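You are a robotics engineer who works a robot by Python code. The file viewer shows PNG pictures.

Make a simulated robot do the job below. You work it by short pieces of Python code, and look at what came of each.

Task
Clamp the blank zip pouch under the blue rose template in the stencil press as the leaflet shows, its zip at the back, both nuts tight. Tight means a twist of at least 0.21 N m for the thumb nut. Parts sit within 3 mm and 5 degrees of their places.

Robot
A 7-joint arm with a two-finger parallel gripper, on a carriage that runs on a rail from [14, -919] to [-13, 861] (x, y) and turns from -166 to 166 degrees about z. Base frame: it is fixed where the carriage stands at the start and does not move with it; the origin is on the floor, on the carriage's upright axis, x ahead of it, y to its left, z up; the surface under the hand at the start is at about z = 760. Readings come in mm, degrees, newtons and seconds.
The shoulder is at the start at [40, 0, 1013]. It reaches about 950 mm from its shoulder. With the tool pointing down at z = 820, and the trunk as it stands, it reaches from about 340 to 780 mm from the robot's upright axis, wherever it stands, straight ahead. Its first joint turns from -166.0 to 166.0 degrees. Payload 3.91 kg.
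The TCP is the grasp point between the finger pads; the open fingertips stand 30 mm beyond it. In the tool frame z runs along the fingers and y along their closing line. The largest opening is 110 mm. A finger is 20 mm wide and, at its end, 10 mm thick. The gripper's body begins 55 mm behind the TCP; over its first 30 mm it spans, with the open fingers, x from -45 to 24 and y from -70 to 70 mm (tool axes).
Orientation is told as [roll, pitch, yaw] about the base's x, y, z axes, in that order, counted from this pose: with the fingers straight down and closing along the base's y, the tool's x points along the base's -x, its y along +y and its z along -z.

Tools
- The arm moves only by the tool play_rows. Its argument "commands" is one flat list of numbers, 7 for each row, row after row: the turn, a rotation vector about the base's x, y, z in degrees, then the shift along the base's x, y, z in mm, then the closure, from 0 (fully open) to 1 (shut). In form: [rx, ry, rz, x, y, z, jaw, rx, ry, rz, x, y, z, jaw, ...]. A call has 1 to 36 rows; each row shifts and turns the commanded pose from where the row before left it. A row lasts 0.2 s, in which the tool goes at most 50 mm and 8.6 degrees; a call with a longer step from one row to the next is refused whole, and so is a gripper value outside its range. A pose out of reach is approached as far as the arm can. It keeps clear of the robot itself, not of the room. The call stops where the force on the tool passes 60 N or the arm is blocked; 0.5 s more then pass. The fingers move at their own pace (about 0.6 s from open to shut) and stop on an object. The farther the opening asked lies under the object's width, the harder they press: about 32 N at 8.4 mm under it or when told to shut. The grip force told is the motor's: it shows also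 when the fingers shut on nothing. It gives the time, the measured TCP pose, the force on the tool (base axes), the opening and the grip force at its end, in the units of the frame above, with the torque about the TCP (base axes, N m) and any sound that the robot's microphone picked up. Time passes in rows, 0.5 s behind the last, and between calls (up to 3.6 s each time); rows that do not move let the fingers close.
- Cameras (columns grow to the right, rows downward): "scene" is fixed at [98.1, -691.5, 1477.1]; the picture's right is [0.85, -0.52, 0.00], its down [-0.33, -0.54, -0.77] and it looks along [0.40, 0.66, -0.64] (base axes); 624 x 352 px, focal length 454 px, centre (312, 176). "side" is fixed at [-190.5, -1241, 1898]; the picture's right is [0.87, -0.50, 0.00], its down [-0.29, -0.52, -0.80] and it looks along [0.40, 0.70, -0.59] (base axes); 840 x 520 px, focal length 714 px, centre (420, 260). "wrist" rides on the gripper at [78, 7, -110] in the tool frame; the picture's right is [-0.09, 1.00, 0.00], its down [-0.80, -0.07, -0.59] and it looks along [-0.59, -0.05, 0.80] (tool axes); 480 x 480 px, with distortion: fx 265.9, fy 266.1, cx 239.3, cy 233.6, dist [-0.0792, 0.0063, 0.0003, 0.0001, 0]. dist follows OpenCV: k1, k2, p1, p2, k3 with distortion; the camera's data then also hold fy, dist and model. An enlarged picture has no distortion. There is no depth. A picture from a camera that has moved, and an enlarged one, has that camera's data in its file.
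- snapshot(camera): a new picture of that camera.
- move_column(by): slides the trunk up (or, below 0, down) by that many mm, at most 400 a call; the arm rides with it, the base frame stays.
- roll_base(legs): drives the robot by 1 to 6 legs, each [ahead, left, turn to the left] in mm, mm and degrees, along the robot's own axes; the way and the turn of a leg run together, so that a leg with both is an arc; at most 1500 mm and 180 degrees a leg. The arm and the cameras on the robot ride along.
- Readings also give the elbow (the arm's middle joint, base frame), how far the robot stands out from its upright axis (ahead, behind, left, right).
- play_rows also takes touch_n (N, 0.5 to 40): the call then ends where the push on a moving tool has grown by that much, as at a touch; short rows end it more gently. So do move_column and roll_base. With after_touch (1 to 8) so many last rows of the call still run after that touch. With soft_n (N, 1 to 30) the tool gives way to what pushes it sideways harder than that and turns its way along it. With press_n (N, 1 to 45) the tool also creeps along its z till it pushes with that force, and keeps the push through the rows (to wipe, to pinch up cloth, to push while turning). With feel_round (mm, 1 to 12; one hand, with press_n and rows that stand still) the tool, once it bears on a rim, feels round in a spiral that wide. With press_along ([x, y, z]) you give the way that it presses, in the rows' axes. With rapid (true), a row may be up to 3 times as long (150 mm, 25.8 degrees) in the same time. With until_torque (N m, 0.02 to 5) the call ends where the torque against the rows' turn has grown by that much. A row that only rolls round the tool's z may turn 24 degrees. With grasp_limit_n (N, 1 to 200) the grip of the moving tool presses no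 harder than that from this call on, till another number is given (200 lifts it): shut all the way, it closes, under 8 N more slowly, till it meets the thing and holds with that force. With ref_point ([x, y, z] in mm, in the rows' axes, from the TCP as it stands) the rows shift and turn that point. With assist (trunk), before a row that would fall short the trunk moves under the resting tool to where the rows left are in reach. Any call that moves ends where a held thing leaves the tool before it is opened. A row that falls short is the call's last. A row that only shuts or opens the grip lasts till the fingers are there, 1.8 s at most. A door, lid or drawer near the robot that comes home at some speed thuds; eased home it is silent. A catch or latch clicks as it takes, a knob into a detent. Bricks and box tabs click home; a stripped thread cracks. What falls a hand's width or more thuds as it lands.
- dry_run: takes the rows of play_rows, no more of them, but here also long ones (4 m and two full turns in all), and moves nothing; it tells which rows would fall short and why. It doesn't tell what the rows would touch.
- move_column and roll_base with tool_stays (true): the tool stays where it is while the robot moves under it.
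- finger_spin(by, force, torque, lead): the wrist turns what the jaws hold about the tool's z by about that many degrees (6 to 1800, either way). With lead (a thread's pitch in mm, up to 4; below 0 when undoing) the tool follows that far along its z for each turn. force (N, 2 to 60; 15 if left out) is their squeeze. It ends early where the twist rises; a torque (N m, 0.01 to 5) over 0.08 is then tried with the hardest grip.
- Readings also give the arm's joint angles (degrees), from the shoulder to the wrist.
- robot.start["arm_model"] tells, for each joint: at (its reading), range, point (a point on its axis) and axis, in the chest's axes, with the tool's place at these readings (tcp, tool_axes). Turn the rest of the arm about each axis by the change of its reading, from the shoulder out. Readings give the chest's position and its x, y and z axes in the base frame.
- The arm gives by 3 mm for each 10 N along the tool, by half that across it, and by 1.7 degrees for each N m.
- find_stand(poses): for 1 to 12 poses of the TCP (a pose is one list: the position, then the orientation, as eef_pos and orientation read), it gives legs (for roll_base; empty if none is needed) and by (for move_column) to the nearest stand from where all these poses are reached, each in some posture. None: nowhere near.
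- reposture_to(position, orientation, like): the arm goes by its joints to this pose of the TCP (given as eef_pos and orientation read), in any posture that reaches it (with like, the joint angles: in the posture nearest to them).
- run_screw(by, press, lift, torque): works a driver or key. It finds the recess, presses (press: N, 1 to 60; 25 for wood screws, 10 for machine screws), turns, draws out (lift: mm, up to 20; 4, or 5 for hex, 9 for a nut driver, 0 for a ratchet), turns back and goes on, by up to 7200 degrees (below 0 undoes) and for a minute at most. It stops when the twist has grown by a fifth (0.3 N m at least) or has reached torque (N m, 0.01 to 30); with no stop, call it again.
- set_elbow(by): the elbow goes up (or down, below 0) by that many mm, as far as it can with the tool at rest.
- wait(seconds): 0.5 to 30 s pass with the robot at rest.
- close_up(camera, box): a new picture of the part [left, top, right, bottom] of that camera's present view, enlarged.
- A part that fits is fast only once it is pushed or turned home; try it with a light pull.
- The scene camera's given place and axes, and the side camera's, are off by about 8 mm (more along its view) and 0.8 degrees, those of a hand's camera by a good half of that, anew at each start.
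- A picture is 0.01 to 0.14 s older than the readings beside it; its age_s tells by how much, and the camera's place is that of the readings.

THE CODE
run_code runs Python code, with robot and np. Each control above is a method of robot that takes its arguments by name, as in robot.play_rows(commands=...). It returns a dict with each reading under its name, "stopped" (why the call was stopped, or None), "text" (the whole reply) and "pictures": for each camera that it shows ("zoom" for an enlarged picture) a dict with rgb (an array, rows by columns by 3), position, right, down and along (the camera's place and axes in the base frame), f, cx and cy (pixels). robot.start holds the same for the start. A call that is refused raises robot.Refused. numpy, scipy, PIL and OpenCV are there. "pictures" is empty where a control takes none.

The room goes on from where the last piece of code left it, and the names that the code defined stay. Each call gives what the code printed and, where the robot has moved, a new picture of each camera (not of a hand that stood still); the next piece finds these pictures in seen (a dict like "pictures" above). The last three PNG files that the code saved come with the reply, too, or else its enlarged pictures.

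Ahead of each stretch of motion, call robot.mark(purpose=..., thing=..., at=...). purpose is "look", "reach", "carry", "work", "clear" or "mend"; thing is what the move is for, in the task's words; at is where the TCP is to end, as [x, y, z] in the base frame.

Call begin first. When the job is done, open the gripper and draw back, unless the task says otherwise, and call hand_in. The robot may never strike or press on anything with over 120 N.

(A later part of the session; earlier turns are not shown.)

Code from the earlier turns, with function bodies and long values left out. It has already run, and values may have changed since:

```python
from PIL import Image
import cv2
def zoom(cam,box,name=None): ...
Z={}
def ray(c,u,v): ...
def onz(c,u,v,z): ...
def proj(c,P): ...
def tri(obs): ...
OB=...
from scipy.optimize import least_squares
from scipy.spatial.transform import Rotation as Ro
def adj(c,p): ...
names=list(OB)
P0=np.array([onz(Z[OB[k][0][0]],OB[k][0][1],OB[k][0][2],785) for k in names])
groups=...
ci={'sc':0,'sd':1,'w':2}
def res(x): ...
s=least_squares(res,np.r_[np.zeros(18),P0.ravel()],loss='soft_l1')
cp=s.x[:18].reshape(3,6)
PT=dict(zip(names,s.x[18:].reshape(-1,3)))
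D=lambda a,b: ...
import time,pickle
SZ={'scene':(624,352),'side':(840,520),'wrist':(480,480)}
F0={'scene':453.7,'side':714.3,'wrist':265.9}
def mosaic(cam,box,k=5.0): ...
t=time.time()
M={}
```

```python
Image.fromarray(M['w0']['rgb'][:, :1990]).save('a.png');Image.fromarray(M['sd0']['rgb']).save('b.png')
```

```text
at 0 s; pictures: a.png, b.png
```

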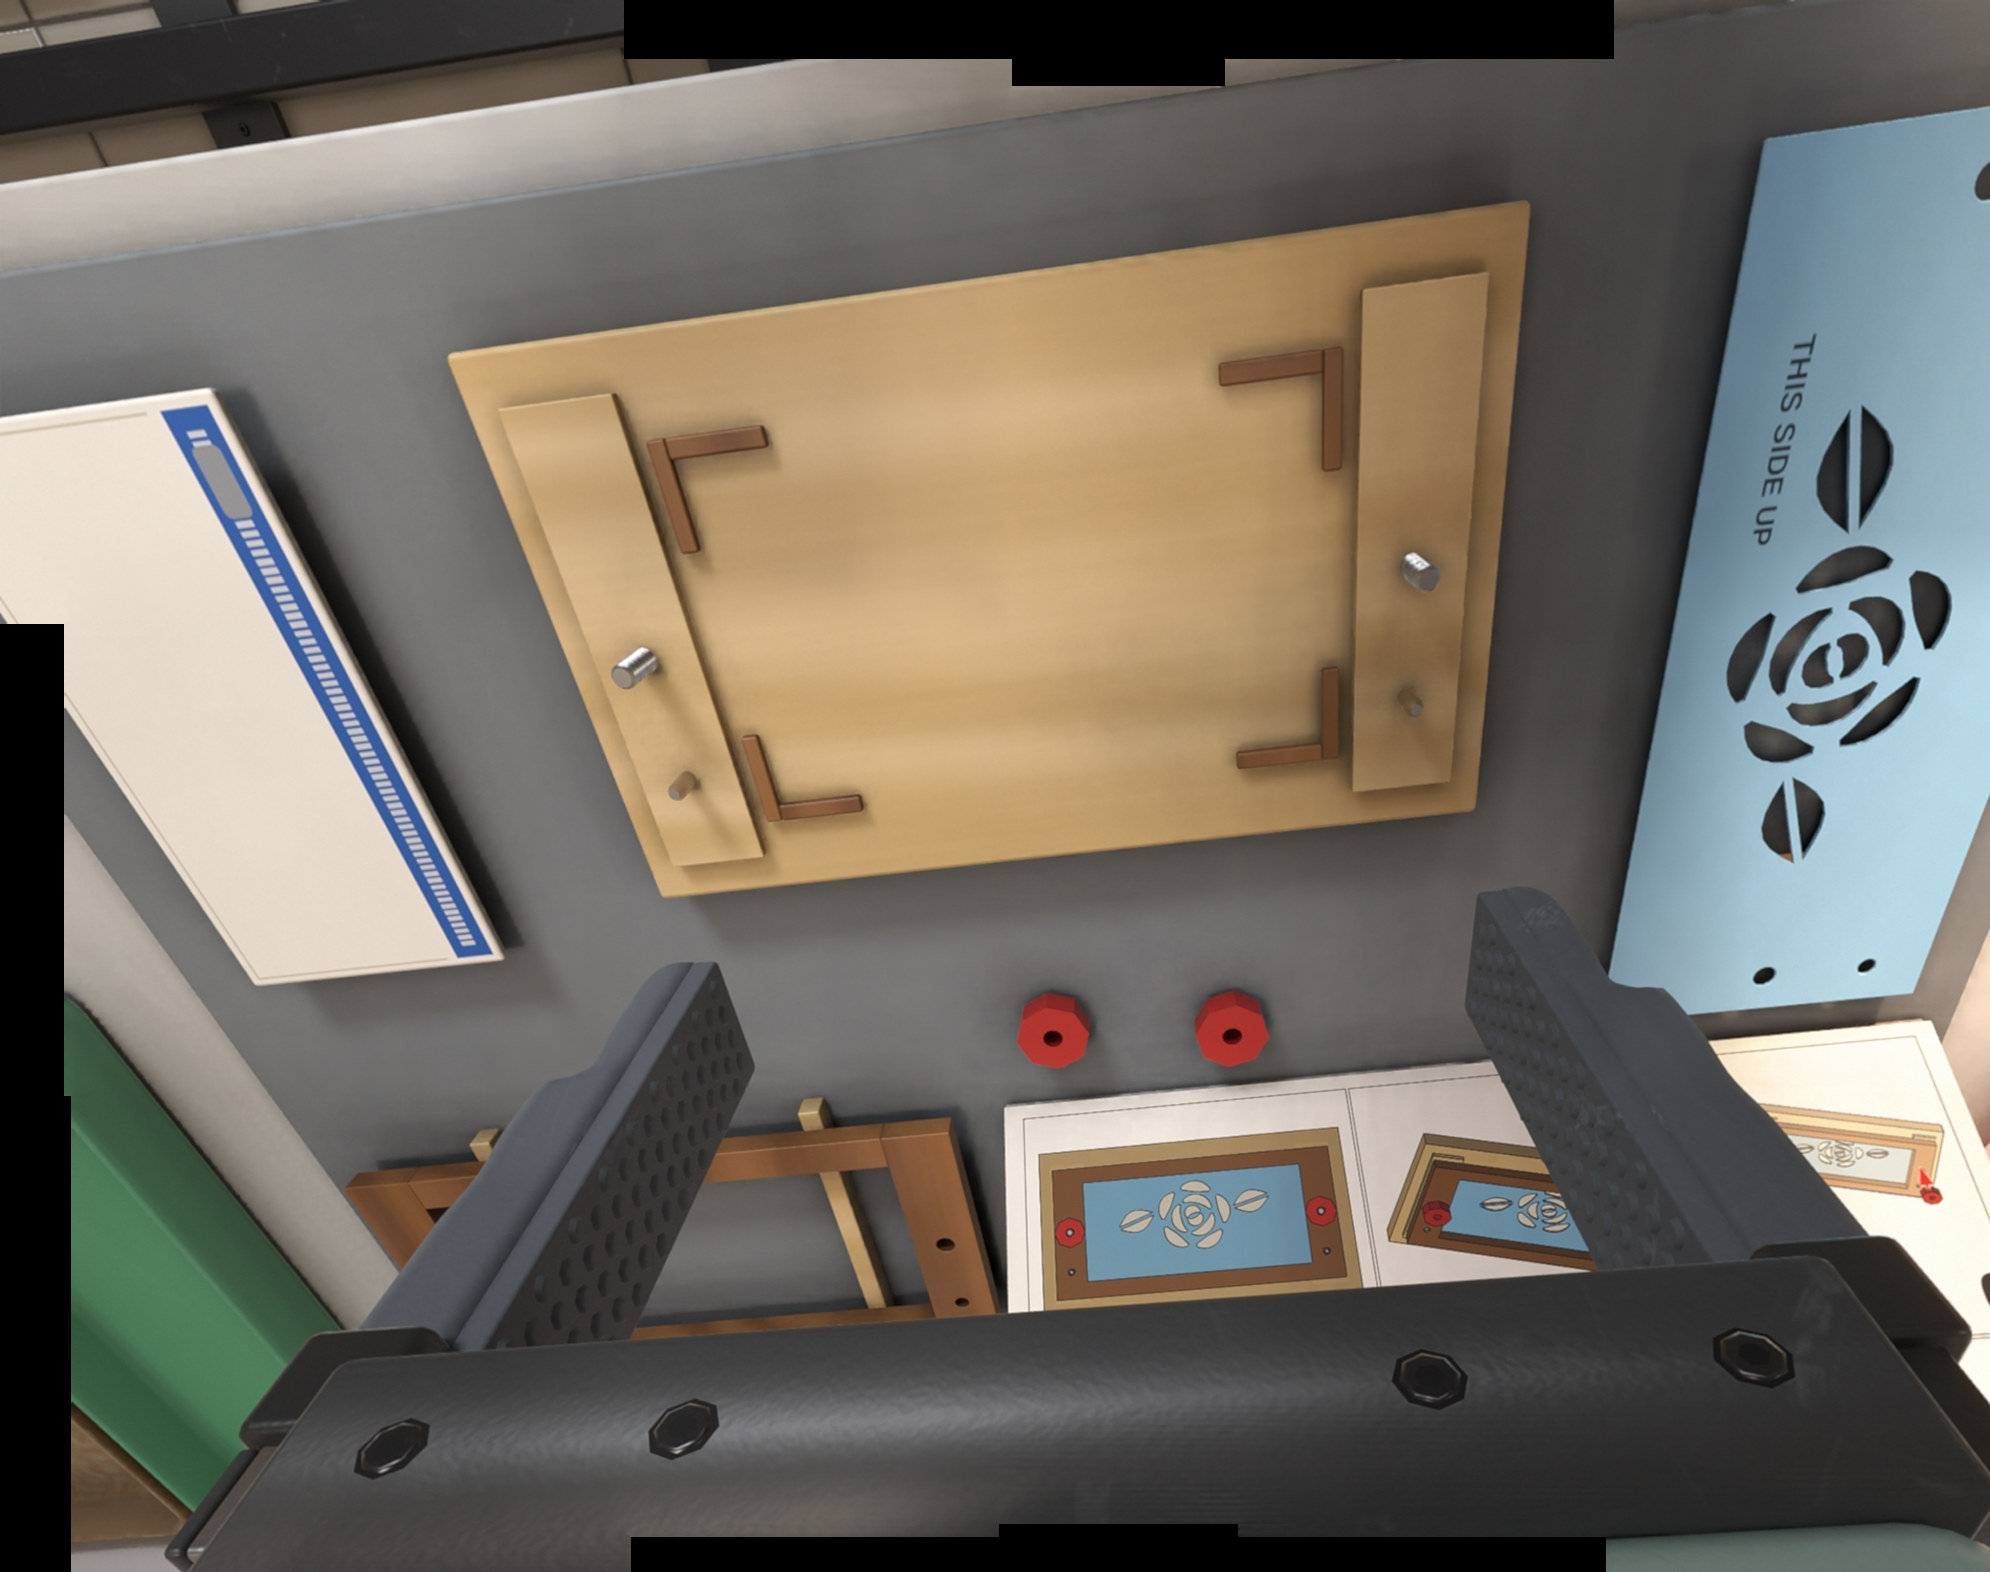

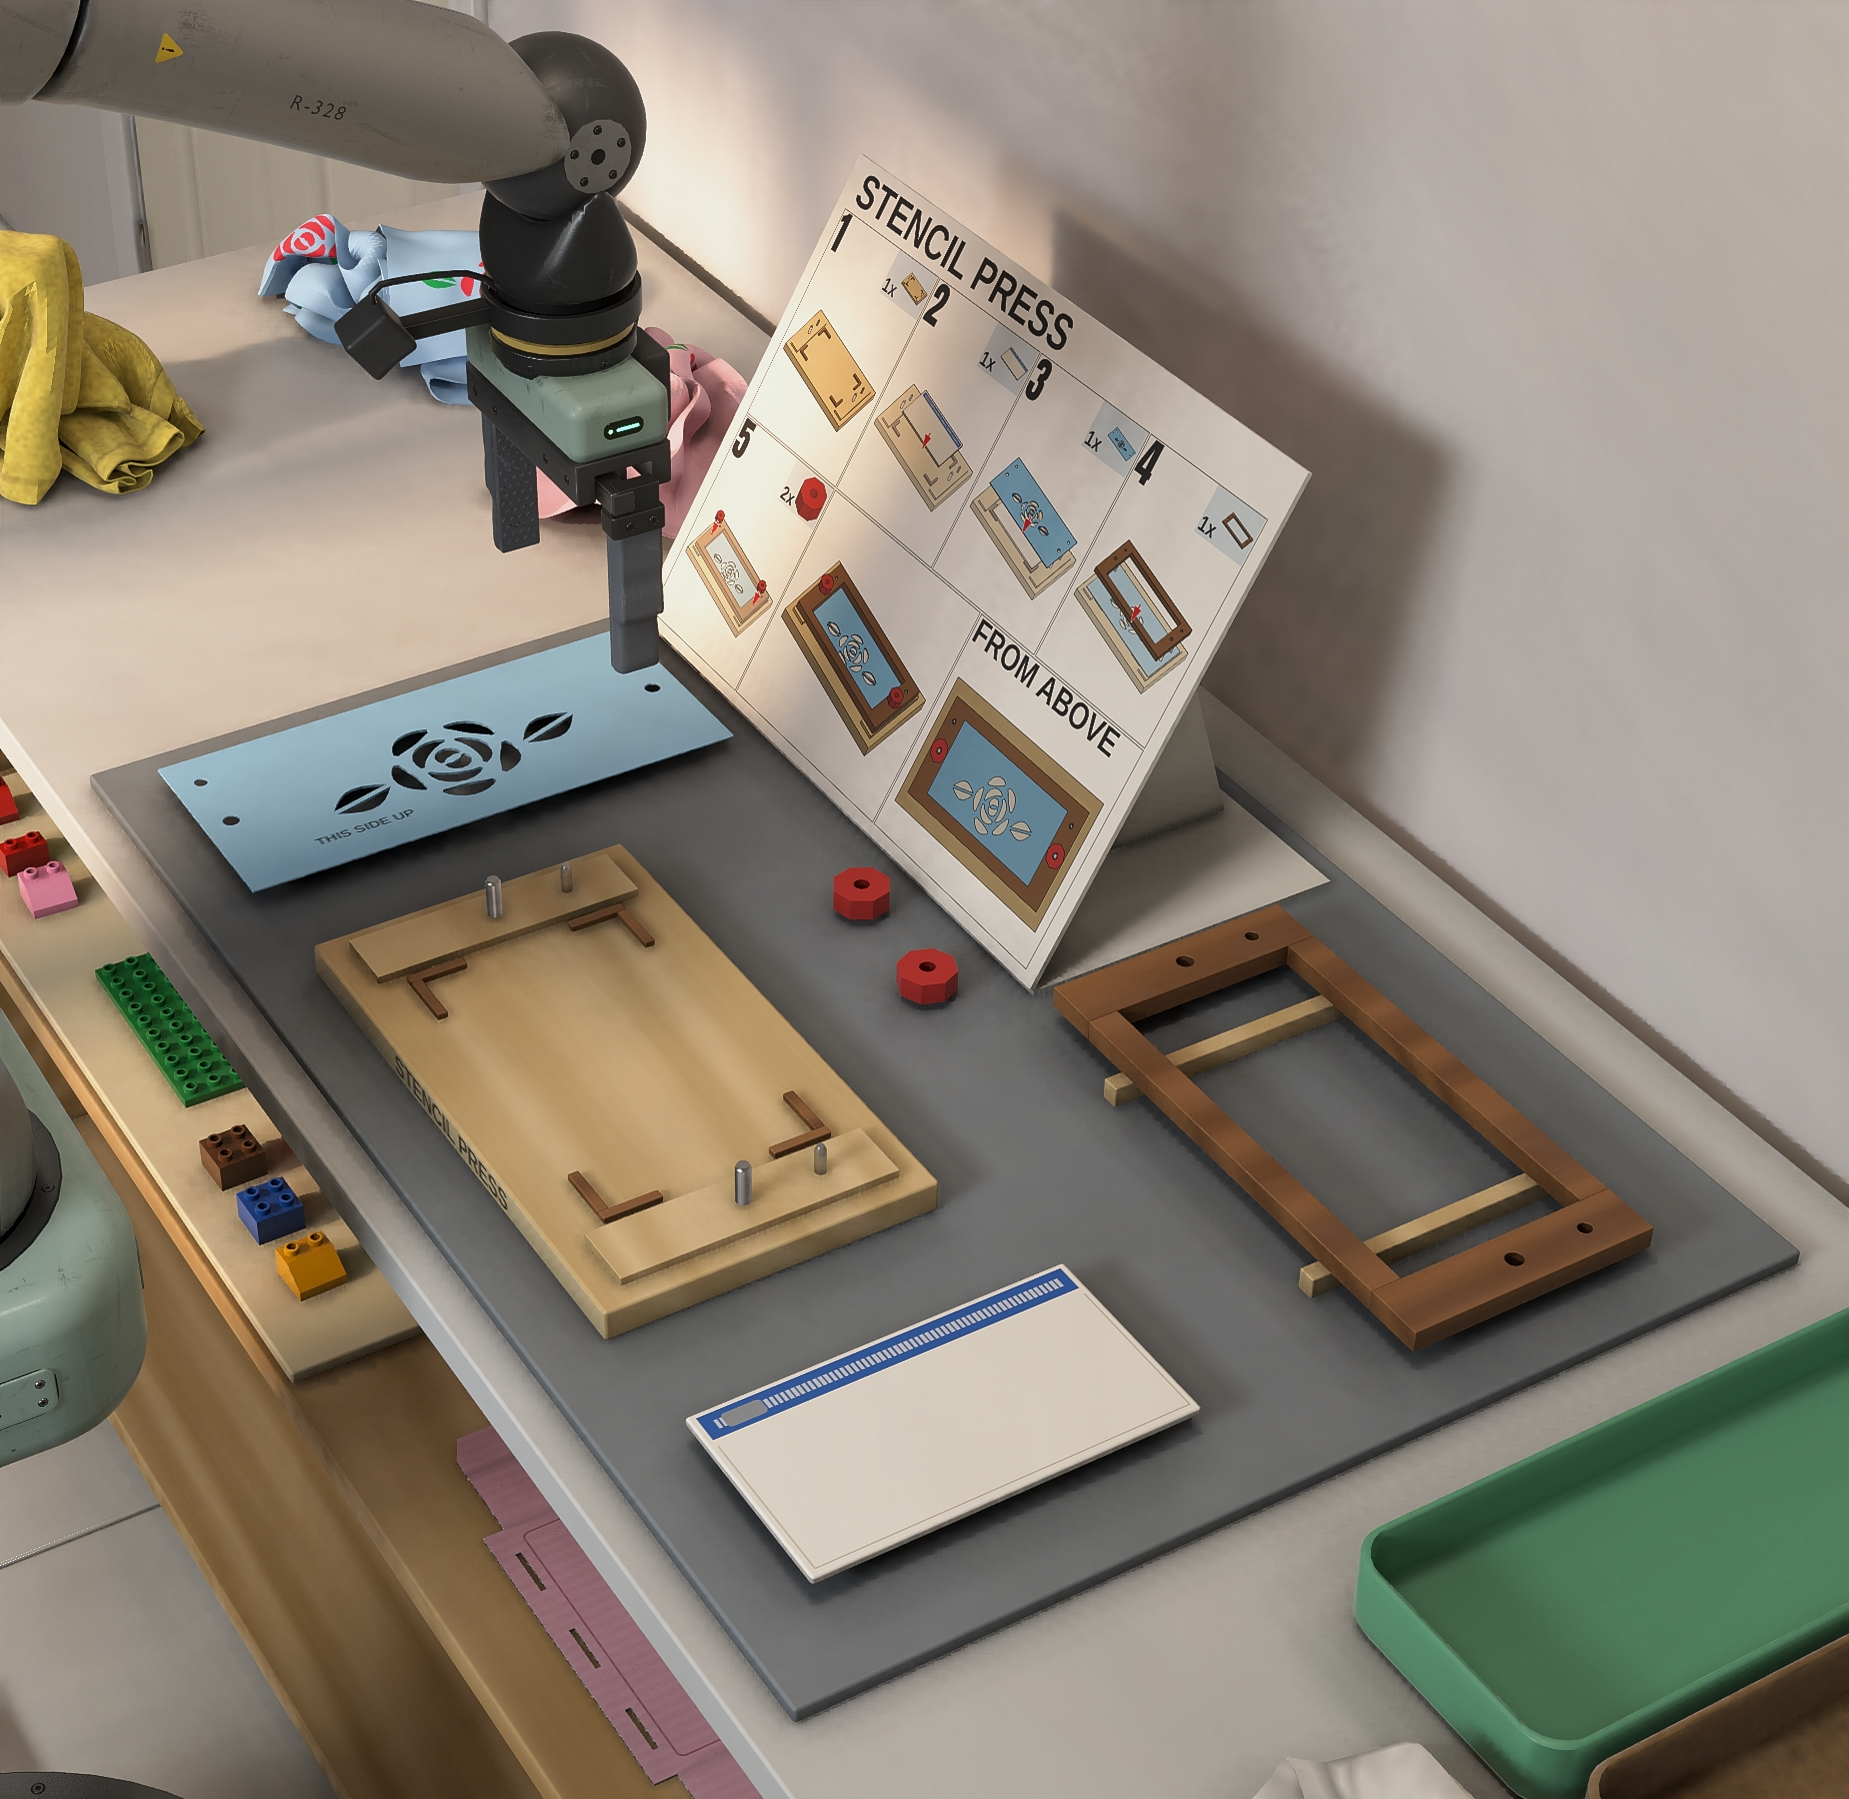

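```python
R0=np.diag([-1.,1,-1])
def Rof(o): return Ro.from_euler('xyz',o,degrees=True).as_matrix()@R0
def oof(R): return Ro.from_matrix(R@R0.T).as_euler('xyz',degrees=True)
st=robot.start
w=st['pictures']['wrist']
Rt=Rof(st['orientation']); pt=np.array(st['eef_pos'])
print(Rt.T@(w['position']-pt),[np.round(Rt.T@w[k],4).tolist() for k in('right','down','along')])
M['w0']['tool']=(pt,Rt);M['sc0']['tool']=(pt,Rt);M['sd0']['tool']=(pt,Rt)
def blob(c,u,v,r=16):
    g=c['rgb'].astype(float).sum(2);u0,v0=int(u)-r,int(v)-r
    p=g[v0:v0+2*r+1,u0:u0+2*r+1]; bg=np.median(np.r_[p[0],p[-1],p[:,0],p[:,-1]]); lo=np.percentile(p,4)
    m=(p<lo+0.7*(bg-lo)).astype(np.uint8); n,lab=cv2.connectedComponents(m); m=lab==lab[r,r]
    yy,xx=np.nonzero(m); return u0+xx.mean(),v0+yy.mean()
O={}
def add(n,**k):
    for c,uv in k.items(): O.setdefault(n,{})[c]=uv
add('rL_fo',sc0=(347,862),sd0=(350,938),w0=(1488,272))
add('rL_fi',sc0=(375,905),sd0=(378,978),w0=(1364,290))
add('rL_bi',sc0=(657,802),sd0=(638,888),w0=(1354,791))
add('rL_bo',sc0=(626,766),sd0=(608,853),w0=(1450,781))
add('rR_fi',sc0=(595,1213),sd0=(585,1236),w0=(612,394))
add('rR_fo',sc0=(637,1268),sd0=(621,1281),w0=(499,409))
add('rR_bo',sc0=(949,1126),sd0=(900,1171),w0=(673,865))
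add('rR_bi',sc0=(903,1074),sd0=(861,1128),w0=(762,856))
add('cFL',sc0=(406,905),sd0=(408,977),w0=(1343,347))
add('cBL',sc0=(641,818),sd0=(622,902),w0=(1338,757))
add('cFR',sc0=(618,1189),sd0=(606,1217),w0=(647,441))
add('cBR',sc0=(871,1079),sd0=(830,1131),w0=(768,821))
add('b_fl',sc0=(310,872),sd0=(315,946),w0=(1530,200))
add('b_bl',sc0=(638,754),sd0=(620,843),w0=(1475,810))
add('b_br',sc0=(993,1138),sd0=(938,1182),w0=(663,897))
add('b_fr',sc0=(618,1312),sd0=(605,1314),w0=(447,354))
add('b_br0',sc0=(991,1164),sd0=(937,1206))
add('b_fr0',sc0=(621,1339),sd0=(608,1340))
add('studL',sc0=(501,795),sd0=(493,879),w0=(1428,580))
add('studR',sc0=(775,1127),sd0=(742.5,1164),w0=(622,676))
add('pinL',sc0=(579.5,779),sd0=(566,865),w0=(1415,709))
add('pinR',sc0=(862,1100),sd0=(820.5,1146),w0=(675,793))
add('p1',sc0=(712,1452),sd0=(686,1419),w0=(211,388))
add('p2',sc0=(1142,1236),sd0=(1064,1263),w0=(502,960))
add('p3',sc0=(1321,1423),sd0=(1201,1408),w0=(255,986))
add('p4',sc0=(871,1680),sd0=(811,1578))
add('z1',sc0=(724,1452),sd0=(696,1418),w0=(207,405))
add('z2',sc0=(1139,1243),sd0=(1061,1269),w0=(493,954))
add('z3',sc0=(1159,1266),sd0=(1078,1286),w0=(457,958))
add('z4',sc0=(745,1482),sd0=(713,1439),w0=(160,411))
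add('t1',sc0=(162,682),sd0=(158,769))
add('t2',sc0=(249,810),sd0=(253,891),w0=(1765,139))
add('t3',sc0=(755,639),sd0=(733,736))
add('t4',w0=(1913,993))
add('f1',sc0=(1103,906),sd0=(1053,990),w0=(950,1117))
add('f2',sc0=(1558,1323),sd0=(1415,1333),w0=(346,1188))
add('f3',sc0=(1803,1182),sd0=(1654,1228))
add('f4',sc0=(1331,810),sd0=(1280,904))
add('f20',sc0=(1556,1341),sd0=(1415,1351))
add('f30',sc0=(1799,1199),sd0=(1652,1245))
add('fi1',sc0=(1175,933),sd0=(1119,1011),w0=(893,1166))
add('fi2',sc0=(1531,1251),sd0=(1399,1279))
add('slat1',sc0=(1174,1019),sd0=(1112,1088))
add('slat10',sc0=(1174,1037),sd0=(1112,1106))
add('m1',sc0=(96,690),sd0=(90,776))
add('m2',sd0=(795,1713))
add('m3',sc0=(1951,1199),sd0=(1799,1253))
add('m20',sd0=(796,1723))
for n,k in dict(nutL=dict(sc0=(892,794),sd0=(861,885),w0=(1232,1036)),nutR=dict(sc0=(966,884),sd0=(927,967),w0=(1052,1038)),
  th1=dict(sc0=(233,734),sd0=(231,820),w0=(1992,181)),th2=dict(sc0=(205,694),sd0=(201,783),w0=(2148,160)),th3=dict(sc0=(672,593),sd0=(652,688),w0=(1764,975)),th4=dict(w0=(1866,966)),
  fh1=dict(sc0=(1241,874),sd0=(1185,961),w0=(945,1244)),fh2=dict(sc0=(1308,846),sd0=(1251,936),w0=(962,1302)),fh3=dict(sc0=(1654,1223),sd0=(1514,1259)),fh4=dict(sc0=(1726,1183),sd0=(1585,1228))).items():
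    for c,uv in k.items():
        b=blob(M[c],*uv,r=30 if (c=='w0' and n in('th1','th2')) else 15); add(n,**{c:b if not n.startswith('nut') else uv})
OT=[('w0',(10,-55,30),(717,962)),('w0',(-10,-55,30),(755,1068)),('w0',(10,55,30),(1478,892)),('w0',(-10,55,30),(1465,1006)),
    ('sc0',(-10,55,30),(529,415)),('sd0',(-10,55,30),(540,543)),('sc0',(10,55,30),(486,428)),('sd0',(10,55,30),(503,553))]
CI={'scene':0,'side':1,'wrist':2}
def cal(c,cp=None):
    cp=CP if cp is None else cp
    p=cp[CI[c['cam']]]
    B=np.stack([c['right'],c['down'],c['along']],1); U,_,Vt=np.linalg.svd(B); B=U@Vt
    d=dict(c); d['position']=c['position']+B@p[:3]; B2=B@Ro.from_rotvec(np.radians(p[3:6])).as_matrix()
    d['right'],d['down'],d['along']=B2.T
    return d
GR=[['rL_fo','rL_fi','rL_bi','rL_bo','rR_fo','rR_fi','rR_bi','rR_bo'],['cFL','cBL','cFR','cBR'],['b_fl','b_bl','b_br','b_fr'],['studL','studR'],['pinL','pinR'],['nutL','nutR'],['p1','p2','p3','p4'],['z1','z2','z3','z4'],['t1','t2','t3','t4','th1','th2','th3','th4'],['f1','f2','f3','f4','fh1','fh2','fh3','fh4','fi1','fi2'],['f20','f30'],['b_br0','b_fr0','slat10','m1','m2','m3']]
VERT=[('b_br','b_br0'),('b_fr','b_fr0'),('f2','f20'),('f3','f30'),('slat1','slat10'),('m2','m20')]
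def BA():
    global CP,PT
    names=list(O);ix={k:i for i,k in enumerate(names)}
    P0=np.array([onz(M[list(O[k])[0]],*list(O[k].values())[0],785) for k in names])
    byc={}
    for k in names:
        for c,uv in O[k].items(): byc.setdefault(c,[]).append((ix[k],*uv))
    byc={c:np.array(v) for c,v in byc.items()}
    def res(x,rep=False):
        cp=x[:18].reshape(3,6);P=x[18:].reshape(-1,3);r=[]
        C={c:cal(M[c],cp) for c in set(byc)|{o[0] for o in OT}}
        for c,a in byc.items():
            e=proj(C[c],P[a[:,0].astype(int)])-a[:,1:]; r.append(e.ravel())
            if rep: print(c,'rms',e.std().round(2),[(names[int(i)],q.round(1).tolist()) for i,q in zip(a[:,0],e) if np.abs(q).max()>2])
        for c,q,uv in OT:
            p,R=M[c]['tool'];e=proj(C[c],p+R@np.array(q,float))-uv; r.append(e/2)
            if rep: print('tool',c,q,e)
        r.append((cp/np.array([[5,5,8,.5,.5,.5]]*2+[[3,3,4,.3,.3,.3]])).ravel())
        for g in GR:
            zz=P[[ix[k] for k in g],2]; r.append((zz-zz.mean())/0.15)
        for a,b in VERT: r.append((P[ix[a],:2]-P[ix[b],:2])/0.2)
        return np.concatenate(r)
    s=least_squares(res,np.r_[np.zeros(18),P0.ravel()])
    s=least_squares(res,s.x,loss='soft_l1')
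    res(s.x,True);CP=s.x[:18].reshape(3,6);PT=dict(zip(names,s.x[18:].reshape(-1,3)));print(CP,s.cost)
BA()
for k in PT: print(k,PT[k])
print('pouch',D('p1','p2'),D('p2','p3'),D('p3','p4'),D('p4','p1'))
print('templ',D('t1','t2'),D('t2','t3'),D('th1','th3'),D('th1','th2'))
print('frame',D('f1','f2'),D('f2','f3'),D('fh1','fh3'),D('fh1','fh2'))
print('base',D('b_fl','b_bl'),D('b_fl','b_fr'),D('studL','studR'))
zt=PT['m20'][2]
print('table edge',onz(cal(M['w0']),0,184,zt),onz(cal(M['w0']),790,60,zt),onz(cal(M['sd0']),0,720,zt),onz(cal(M['sd0']),797,1798,zt))
print('shelf',tri([(cal(M['sc0']),333,1272),(cal(M['sd0']),294,1374)]))
```

```text
[  77.89    7.39 -111.25] [[-0.0876, 0.9961, 0.0017], [-0.8007, -0.0694, -0.5951], [-0.5927, -0.0535, 0.8037]]
sc0 rms 0.73 [('rL_fo', [-0.4, 2.6]), ('z3', [2.1, 0.0])]
sd0 rms 0.68 [('rL_fo', [-0.5, 2.9])]
w0 rms 1.57 [('f1', [-0.4, 13.0]), ('fh1', [2.0, -0.4])]
tool w0 (10, -55, 30) [-0.08 -4.23]
tool w0 (-10, -55, 30) [2.07 0.9 ]
tool w0 (10, 55, 30) [-0.46 -2.27]
tool w0 (-10, 55, 30) [-1.29  3.7 ]
tool sc0 (-10, 55, 30) [ 1.12 -0.56]
tool sd0 (-10, 55, 30) [ 1.14 -1.22]
tool sc0 (10, 55, 30) [-1.32 -1.39]
tool sd0 (10, 55, 30) [-0.42 -0.34]
[[ 2.66 -1.03 -2.96 -0.35  0.15 -0.37]
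 [-2.43 -5.38  5.88 -0.17 -0.07 -0.08]
 [ 1.85 -4.64  1.27  0.23  0.1   0.65]] 76.79466554022241
rL_fo [328.96 143.94 790.67]
rL_fi [329.4  108.77 790.61]
rL_bi [478.3  111.31 790.62]
rL_bo [478.36 146.27 790.61]
rR_fi [ 332.93 -115.04  790.54]
rR_fo [ 333.52 -150.13  790.6 ]
rR_bo [ 481.82 -148.17  790.58]
rR_bi [ 481.53 -112.74  790.66]
cFL [342.41 103.02 790.17]
cBL [465.46 105.03 790.21]
cFR [ 346.12 -108.84  790.27]
cBR [ 468.26 -106.97  790.21]
b_fl [313.74 155.15 785.42]
b_bl [491.91 158.26 785.43]
b_br [ 496.66 -159.09  785.41]
b_fr [ 319.09 -162.01  785.46]
b_br0 [ 496.65 -159.06  769.28]
b_fr0 [ 319.23 -162.04  769.28]
studL [403.63 126.92 814.  ]
studR [ 407.23 -131.08  814.  ]
pinL [445.16 127.52 807.07]
pinR [ 449.1  -130.44  807.03]
p1 [ 320.   -237.28  784.38]
p2 [ 518.16 -234.96  784.44]
p3 [ 519.93 -342.89  784.4 ]
p4 [ 321.65 -345.48  784.41]
z1 [ 323.74 -240.15  785.28]
z2 [ 514.69 -237.5   785.21]
z3 [ 514.64 -251.92  785.33]
z4 [ 323.93 -255.32  785.29]
t1 [304.57 350.19 781.84]
t2 [306.51 219.39 781.85]
t3 [596.24 223.22 781.84]
t4 [595.26 355.49 781.84]
f1 [620.18 -66.83 790.75]
f2 [ 625.69 -357.15  790.76]
f3 [ 764.84 -355.49  790.78]
f4 [760.99 -65.06 790.78]
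f20 [ 625.79 -357.4   780.42]
f30 [ 764.92 -355.58  780.45]
fi1 [638.82 -98.02 790.73]
fi2 [ 641.71 -324.91  790.79]
slat1 [ 610.35 -136.95  780.47]
slat10 [ 610.43 -137.02  769.27]
m1 [275.04 380.06 769.26]
m2 [ 286.66 -393.39  769.27]
m3 [ 831.14 -384.01  769.25]
m20 [ 286.7  -393.41  763.16]
nutL [585.34  63.37 785.11]
nutR [578.54 -14.46 785.13]
th1 [321.06 285.32 781.83]
th2 [320.38 327.3  781.83]
th3 [579.5  289.03 781.83]
th4 [579.09 331.03 781.84]
fh1 [690.65 -81.51 790.84]
fh2 [732.5  -80.86 790.84]
fh3 [ 695.05 -340.02  790.79]
fh4 [ 736.87 -339.35  790.79]
pouch 198.2 107.9 198.3 108.2
templ 130.8 289.7 258.5 42.0
frame 290.4 139.2 258.5 41.9
base 178.2 317.2 258.0
table edge [ 266.65 -283.55  763.16] [262.74 -47.37 763.16] [252.66 467.76 763.16] [ 268.38 -426.89  763.16]
shelf (array([300.76, 228.25, 426.63]), [0.5, 0.5])
at 0 s; pictures: none, as the robot has not moved
```

```python
del O['f1']['w0']
def intool(c):
    p,R=c['tool'];d=cal(c)
    d['position']=R.T@(d['position']-p)
    for k in('right','down','along'): d[k]=R.T@d[k]
    return d
def onplane(c,u,v,n,h):
    o,d=ray(c,u,v);n=np.array(n,float);return o+d*(h-o@n)/(d@n)
def rect(c,o,ex,ey,w,h,s=5,grid=10,name=None,lab=(0,0,1,1)):
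    uu,vv=np.meshgrid(np.arange(int(w*s))/s,np.arange(int(h*s))/s)
    P=np.array(o,float)+uu[...,None]*np.array(ex,float)+vv[...,None]*np.array(ey,float)
    q=proj(c,P).astype(np.float32); im=cv2.remap(c['rgb'],q[...,0],q[...,1],cv2.INTER_CUBIC)
    if grid:
        ov=im.copy()
        for a in np.arange(0,w,grid): cv2.line(ov,(int(a*s),0),(int(a*s),im.shape[0]),(0,255,0),1)
        for a in np.arange(0,h,grid): cv2.line(ov,(0,int(a*s)),(im.shape[1],int(a*s)),(0,255,0),1)
        im=cv2.addWeighted(ov,.3,im,.7,0)
        for a in np.arange(0,w,grid): cv2.putText(im,'%g'%(lab[0]+lab[2]*a),(int(a*s)+2,12),0,.4,(255,255,0),1)
        for a in np.arange(grid,h,grid): cv2.putText(im,'%g'%(lab[1]+lab[3]*a),(2,int(a*s)-2),0,.4,(255,255,0),1)
    if name: Image.fromarray(im).save(name)
    return im
def bright(c,g=0.55):
    d=dict(c);d['rgb']=(255*(c['rgb']/255.)**g).astype(np.uint8);return d
wt=bright(intool(M['w0']))
a=rect(wt,(10,-85,40),(0,1,0),(0,0,-1),40,90,s=9,grid=5,lab=(-85,40,1,-1))
b=rect(wt,(10,45,40),(0,1,0),(0,0,-1),40,90,s=9,grid=5,lab=(45,40,1,-1))
Image.fromarray(np.hstack([a,b])).save('a.png')
z=zoom('scene',[185,0,300,120]);Image.fromarray(bright(z)['rgb']).save('b.png')
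c=bright(intool(M['sd0']));im=c['rgb'].copy()
def box(im,c,lo,hi,col=(0,255,0),T=None):
    import itertools
    V=np.array(list(itertools.product(*zip(lo,hi))),float)
    if T is not None: V=T[0]+V@T[1].T
    q=proj(c,V)
    for i in range(8):
        for j in range(i):
            if bin(i^j).count('1')==1: cv2.line(im,tuple((q[i]*16).astype(int)),tuple((q[j]*16).astype(int)),col,1,cv2.LINE_AA,4)
box(im,c,(-10,-65,5),(10,-55,30));box(im,c,(-24,-70,-85),(24,70,-55),(255,0,0))
Image.fromarray(cv2.resize(im[200:700,320:720],None,fx=2.2,fy=2.2,interpolation=cv2.INTER_CUBIC)).save('b.png')
```

```text
at 0 s; pictures: a.png, b.png
```

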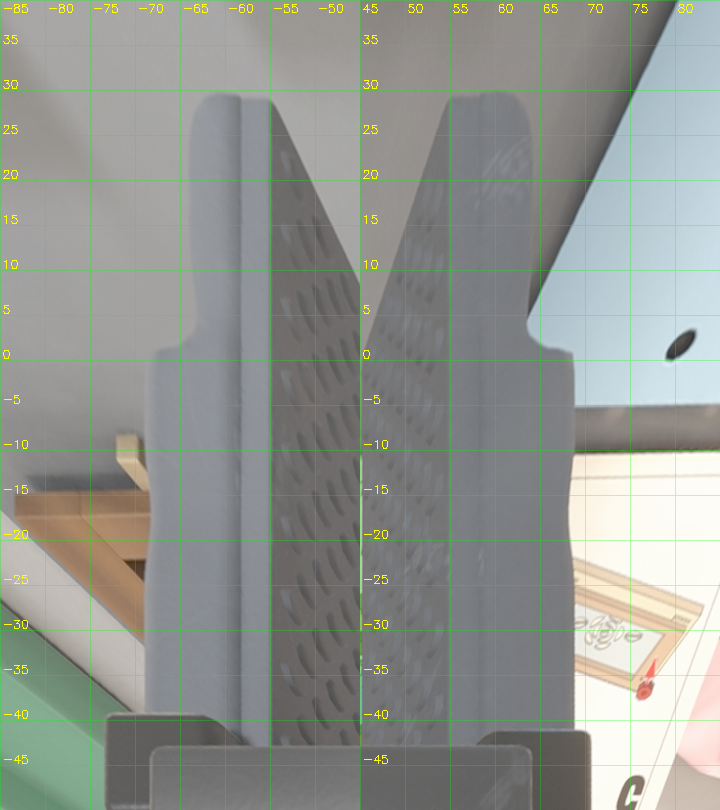

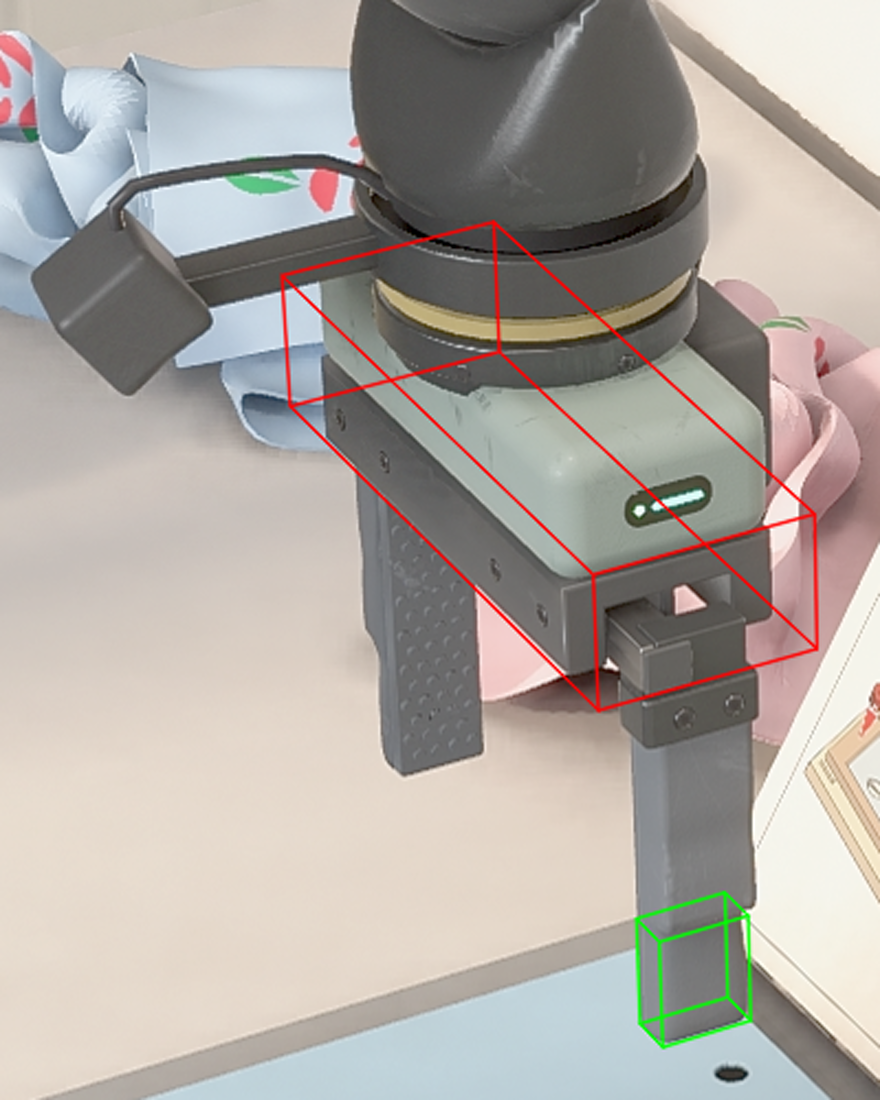

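```python
def camB(c):
    B=np.stack([c['right'],c['down'],c['along']],1); U,_,Vt=np.linalg.svd(B); return U@Vt
CT=np.array([77.5,7.45,-110.45]); CB=R0.T@camB(st['pictures']['wrist'])
def toolfrom(c):
    R=camB(c)@CB.T; return c['position']-R@CT,R
def now():
    return toolfrom(robot.snapshot(camera='wrist')['pictures']['wrist'])
for k in('w0','sc0','sd0'): M[k]['tool']=toolfrom(st['pictures']['wrist'])
from scipy.spatial.transform import Slerp
from scipy.ndimage import gaussian_filter1d
JAW=0.0
def mkrows(wps,v=40,w=7,start=None,blend=0.0,nmin=2,ease=True,jaw0=None):
    """wps: list of (pos,R,jaw). Smooth path, eased ends."""
    p0,Rs=now() if start is None else start
    P=np.array([p0]+[np.array(a[0],float) for a in wps]);RR=Ro.from_matrix([Rs]+[a[1] for a in wps]);J=np.array([JAW if jaw0 is None else jaw0]+[a[2] for a in wps],float)
    seg=np.array([max(np.linalg.norm(P[i+1]-P[i])/v,np.degrees((RR[i+1]*RR[i].inv()).magnitude())/w,1e-3) for i in range(len(wps))])
    S=np.r_[0,np.cumsum(seg)];L=S[-1]
    n=max(nmin,int(np.ceil(L+(2 if ease else 0))))
    wgt=np.minimum(1,np.minimum(np.arange(1,n+1),np.arange(n,0,-1))/3) if ease else np.ones(n)
    s=np.r_[0,np.cumsum(wgt)]/wgt.sum()*L;s[-1]=L
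    sl=Slerp(S,RR)
    def at(t):
        b=min(blend,t,L-t);tt=np.clip(t+np.linspace(-b,b,9),0,L)
        return np.array([np.interp(tt,S,P[:,k]).mean() for k in range(3)]),sl(tt).mean()
    Q=[at(t) for t in s];rows=[]
    for i in range(n):
        rows.append(np.r_[np.degrees((Q[i+1][1]*Q[i][1].inv()).as_rotvec()),Q[i+1][0]-Q[i][0],np.interp(s[i+1],S,J)])
    return np.array(rows),Q
LOG=[]
def report(r):
    p,R=now();LOG.append((p,R,r['eef_pos'],r['orientation']))
    print('stopped:',r['stopped'],'| t',r['clock'],'| pose',p,oof(R),'| read',r['eef_pos'],r['orientation'],'\n  F',r['ft_force'],'M',r['moment'],'gap',r['finger_gap'],'grip',r['finger_force'],'q',r['joint angles'])
    extra=[l for l in r['text'].split('\n') if l.split(':')[0] not in st]
    if extra: print('  ',extra)
def play(rows,**k):
    global JAW,last
    rows=np.array(rows,float)
    last=robot.play_rows(commands=[float(round(x,4)) for x in rows.ravel()],**k);JAW=float(rows[-1,6]);report(last);return last
def go(wps,v=40,w=7,blend=0.,nmin=2,ease=True,**k):
    return play(mkrows(wps,v,w,blend=blend,nmin=nmin,ease=ease)[0],**k)
def mark(p,t,at): robot.mark(purpose=p,thing=t,at=[float(round(x,1)) for x in at])
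def shot(name,cam,box,k):
    M[name]=mosaic(cam,box,k);M[name]['tool']=now();return M[name]
BA()
pc=np.mean([PT[k] for k in('p1','p2','p3','p4')],0);d=PT['p2']-PT['p1']+PT['p3']-PT['p4'];yaw=np.degrees(np.arctan2(d[1],d[0]));print(pc,yaw)
tg=[pc[0],pc[1],832]
mark('reach','zip pouch',tg)
go([([pc[0],pc[1],900],Rof([0,0,yaw]),0),(tg,Rof([0,0,yaw]),0)],v=42,blend=1.5)
```

```text
sc0 rms 0.73 [('rL_fo', [-0.4, 2.5]), ('z3', [2.1, 0.0])]
sd0 rms 0.68 [('rL_fo', [-0.5, 2.8])]
w0 rms 0.62 [('fi1', [-2.4, 0.6])]
tool w0 (10, -55, 30) [-0.15 -4.23]
tool w0 (-10, -55, 30) [1.93 1.1 ]
tool w0 (10, 55, 30) [-0.38 -2.54]
tool w0 (-10, 55, 30) [-1.18  3.56]
tool sc0 (-10, 55, 30) [ 1.16 -0.5 ]
tool sd0 (-10, 55, 30) [ 1.18 -1.22]
tool sc0 (10, 55, 30) [-1.27 -1.26]
tool sd0 (10, 55, 30) [-0.39 -0.28]
[[ 2.8  -1.67 -3.87 -0.36  0.15 -0.39]
 [-2.25 -6.08  5.16 -0.17 -0.07 -0.1 ]
 [ 1.56 -4.15  0.47  0.24  0.08  0.62]] 63.86580283457145
[ 419.85 -290.59  785.5 ] 0.7264282806987185
stopped: None | t 3.0 | pose [ 419.1  -290.9   833.46] [ 0.25 -0.03  0.42] | read [418.1, -289.4, 833.1] [0.2, 0.0, 0.6] 
  F [-0.2, -0.2, 0.1] M [0.02, -0.01, 0.02] gap 110.1 grip 0.0 q [30.7, 33.6, -8.5, 111.5, 8.3, 35.8, -45.1]
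   ["joints allow a turn about the tool's z of: [260.0, -190.0]"]
at 3 s; pictures: scene, wrist, side
```

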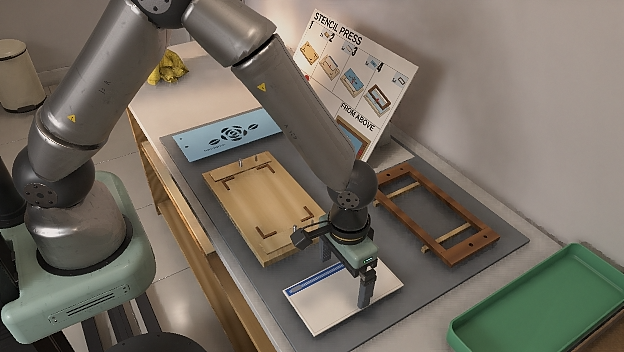

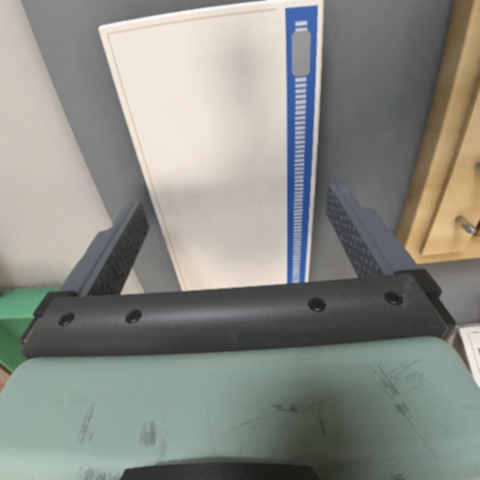

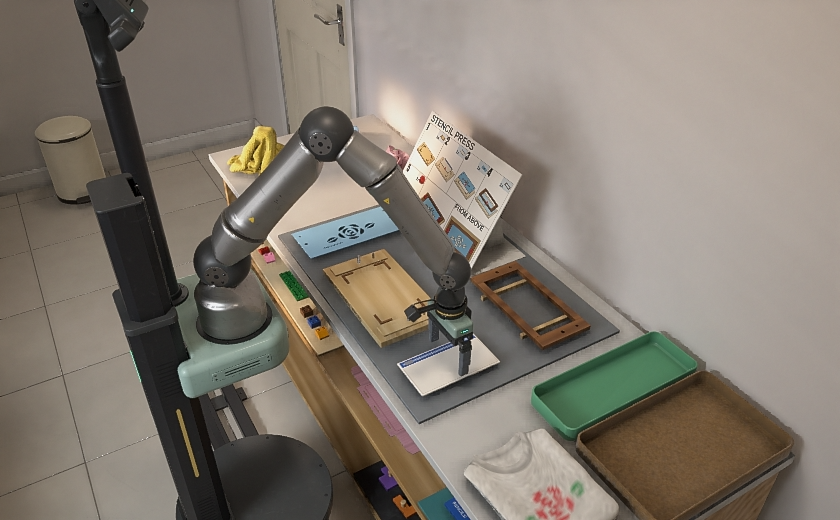

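```python
shot('w1','wrist',[0,0,480,320],3.0);shot('sc1','scene',[275,235,410,340],6.0);shot('sd1','side',[385,310,515,400],6.0)
for k,n in zip(('w1','sc1','sd1'),'abc'): Image.fromarray(M[k]['rgb']).save(n+'.png');print(M[k]['rgb'].shape)
r=robot.snapshot(camera='wrist');print(r['text'],r.keys())
```

```text
(1109, 1678, 3)
(629, 810, 3)
(539, 840, 3)
taken dict_keys(['stopped', 'text', 'taken', 'pictures'])
at 3 s; pictures: a.png, b.png, c.png
```

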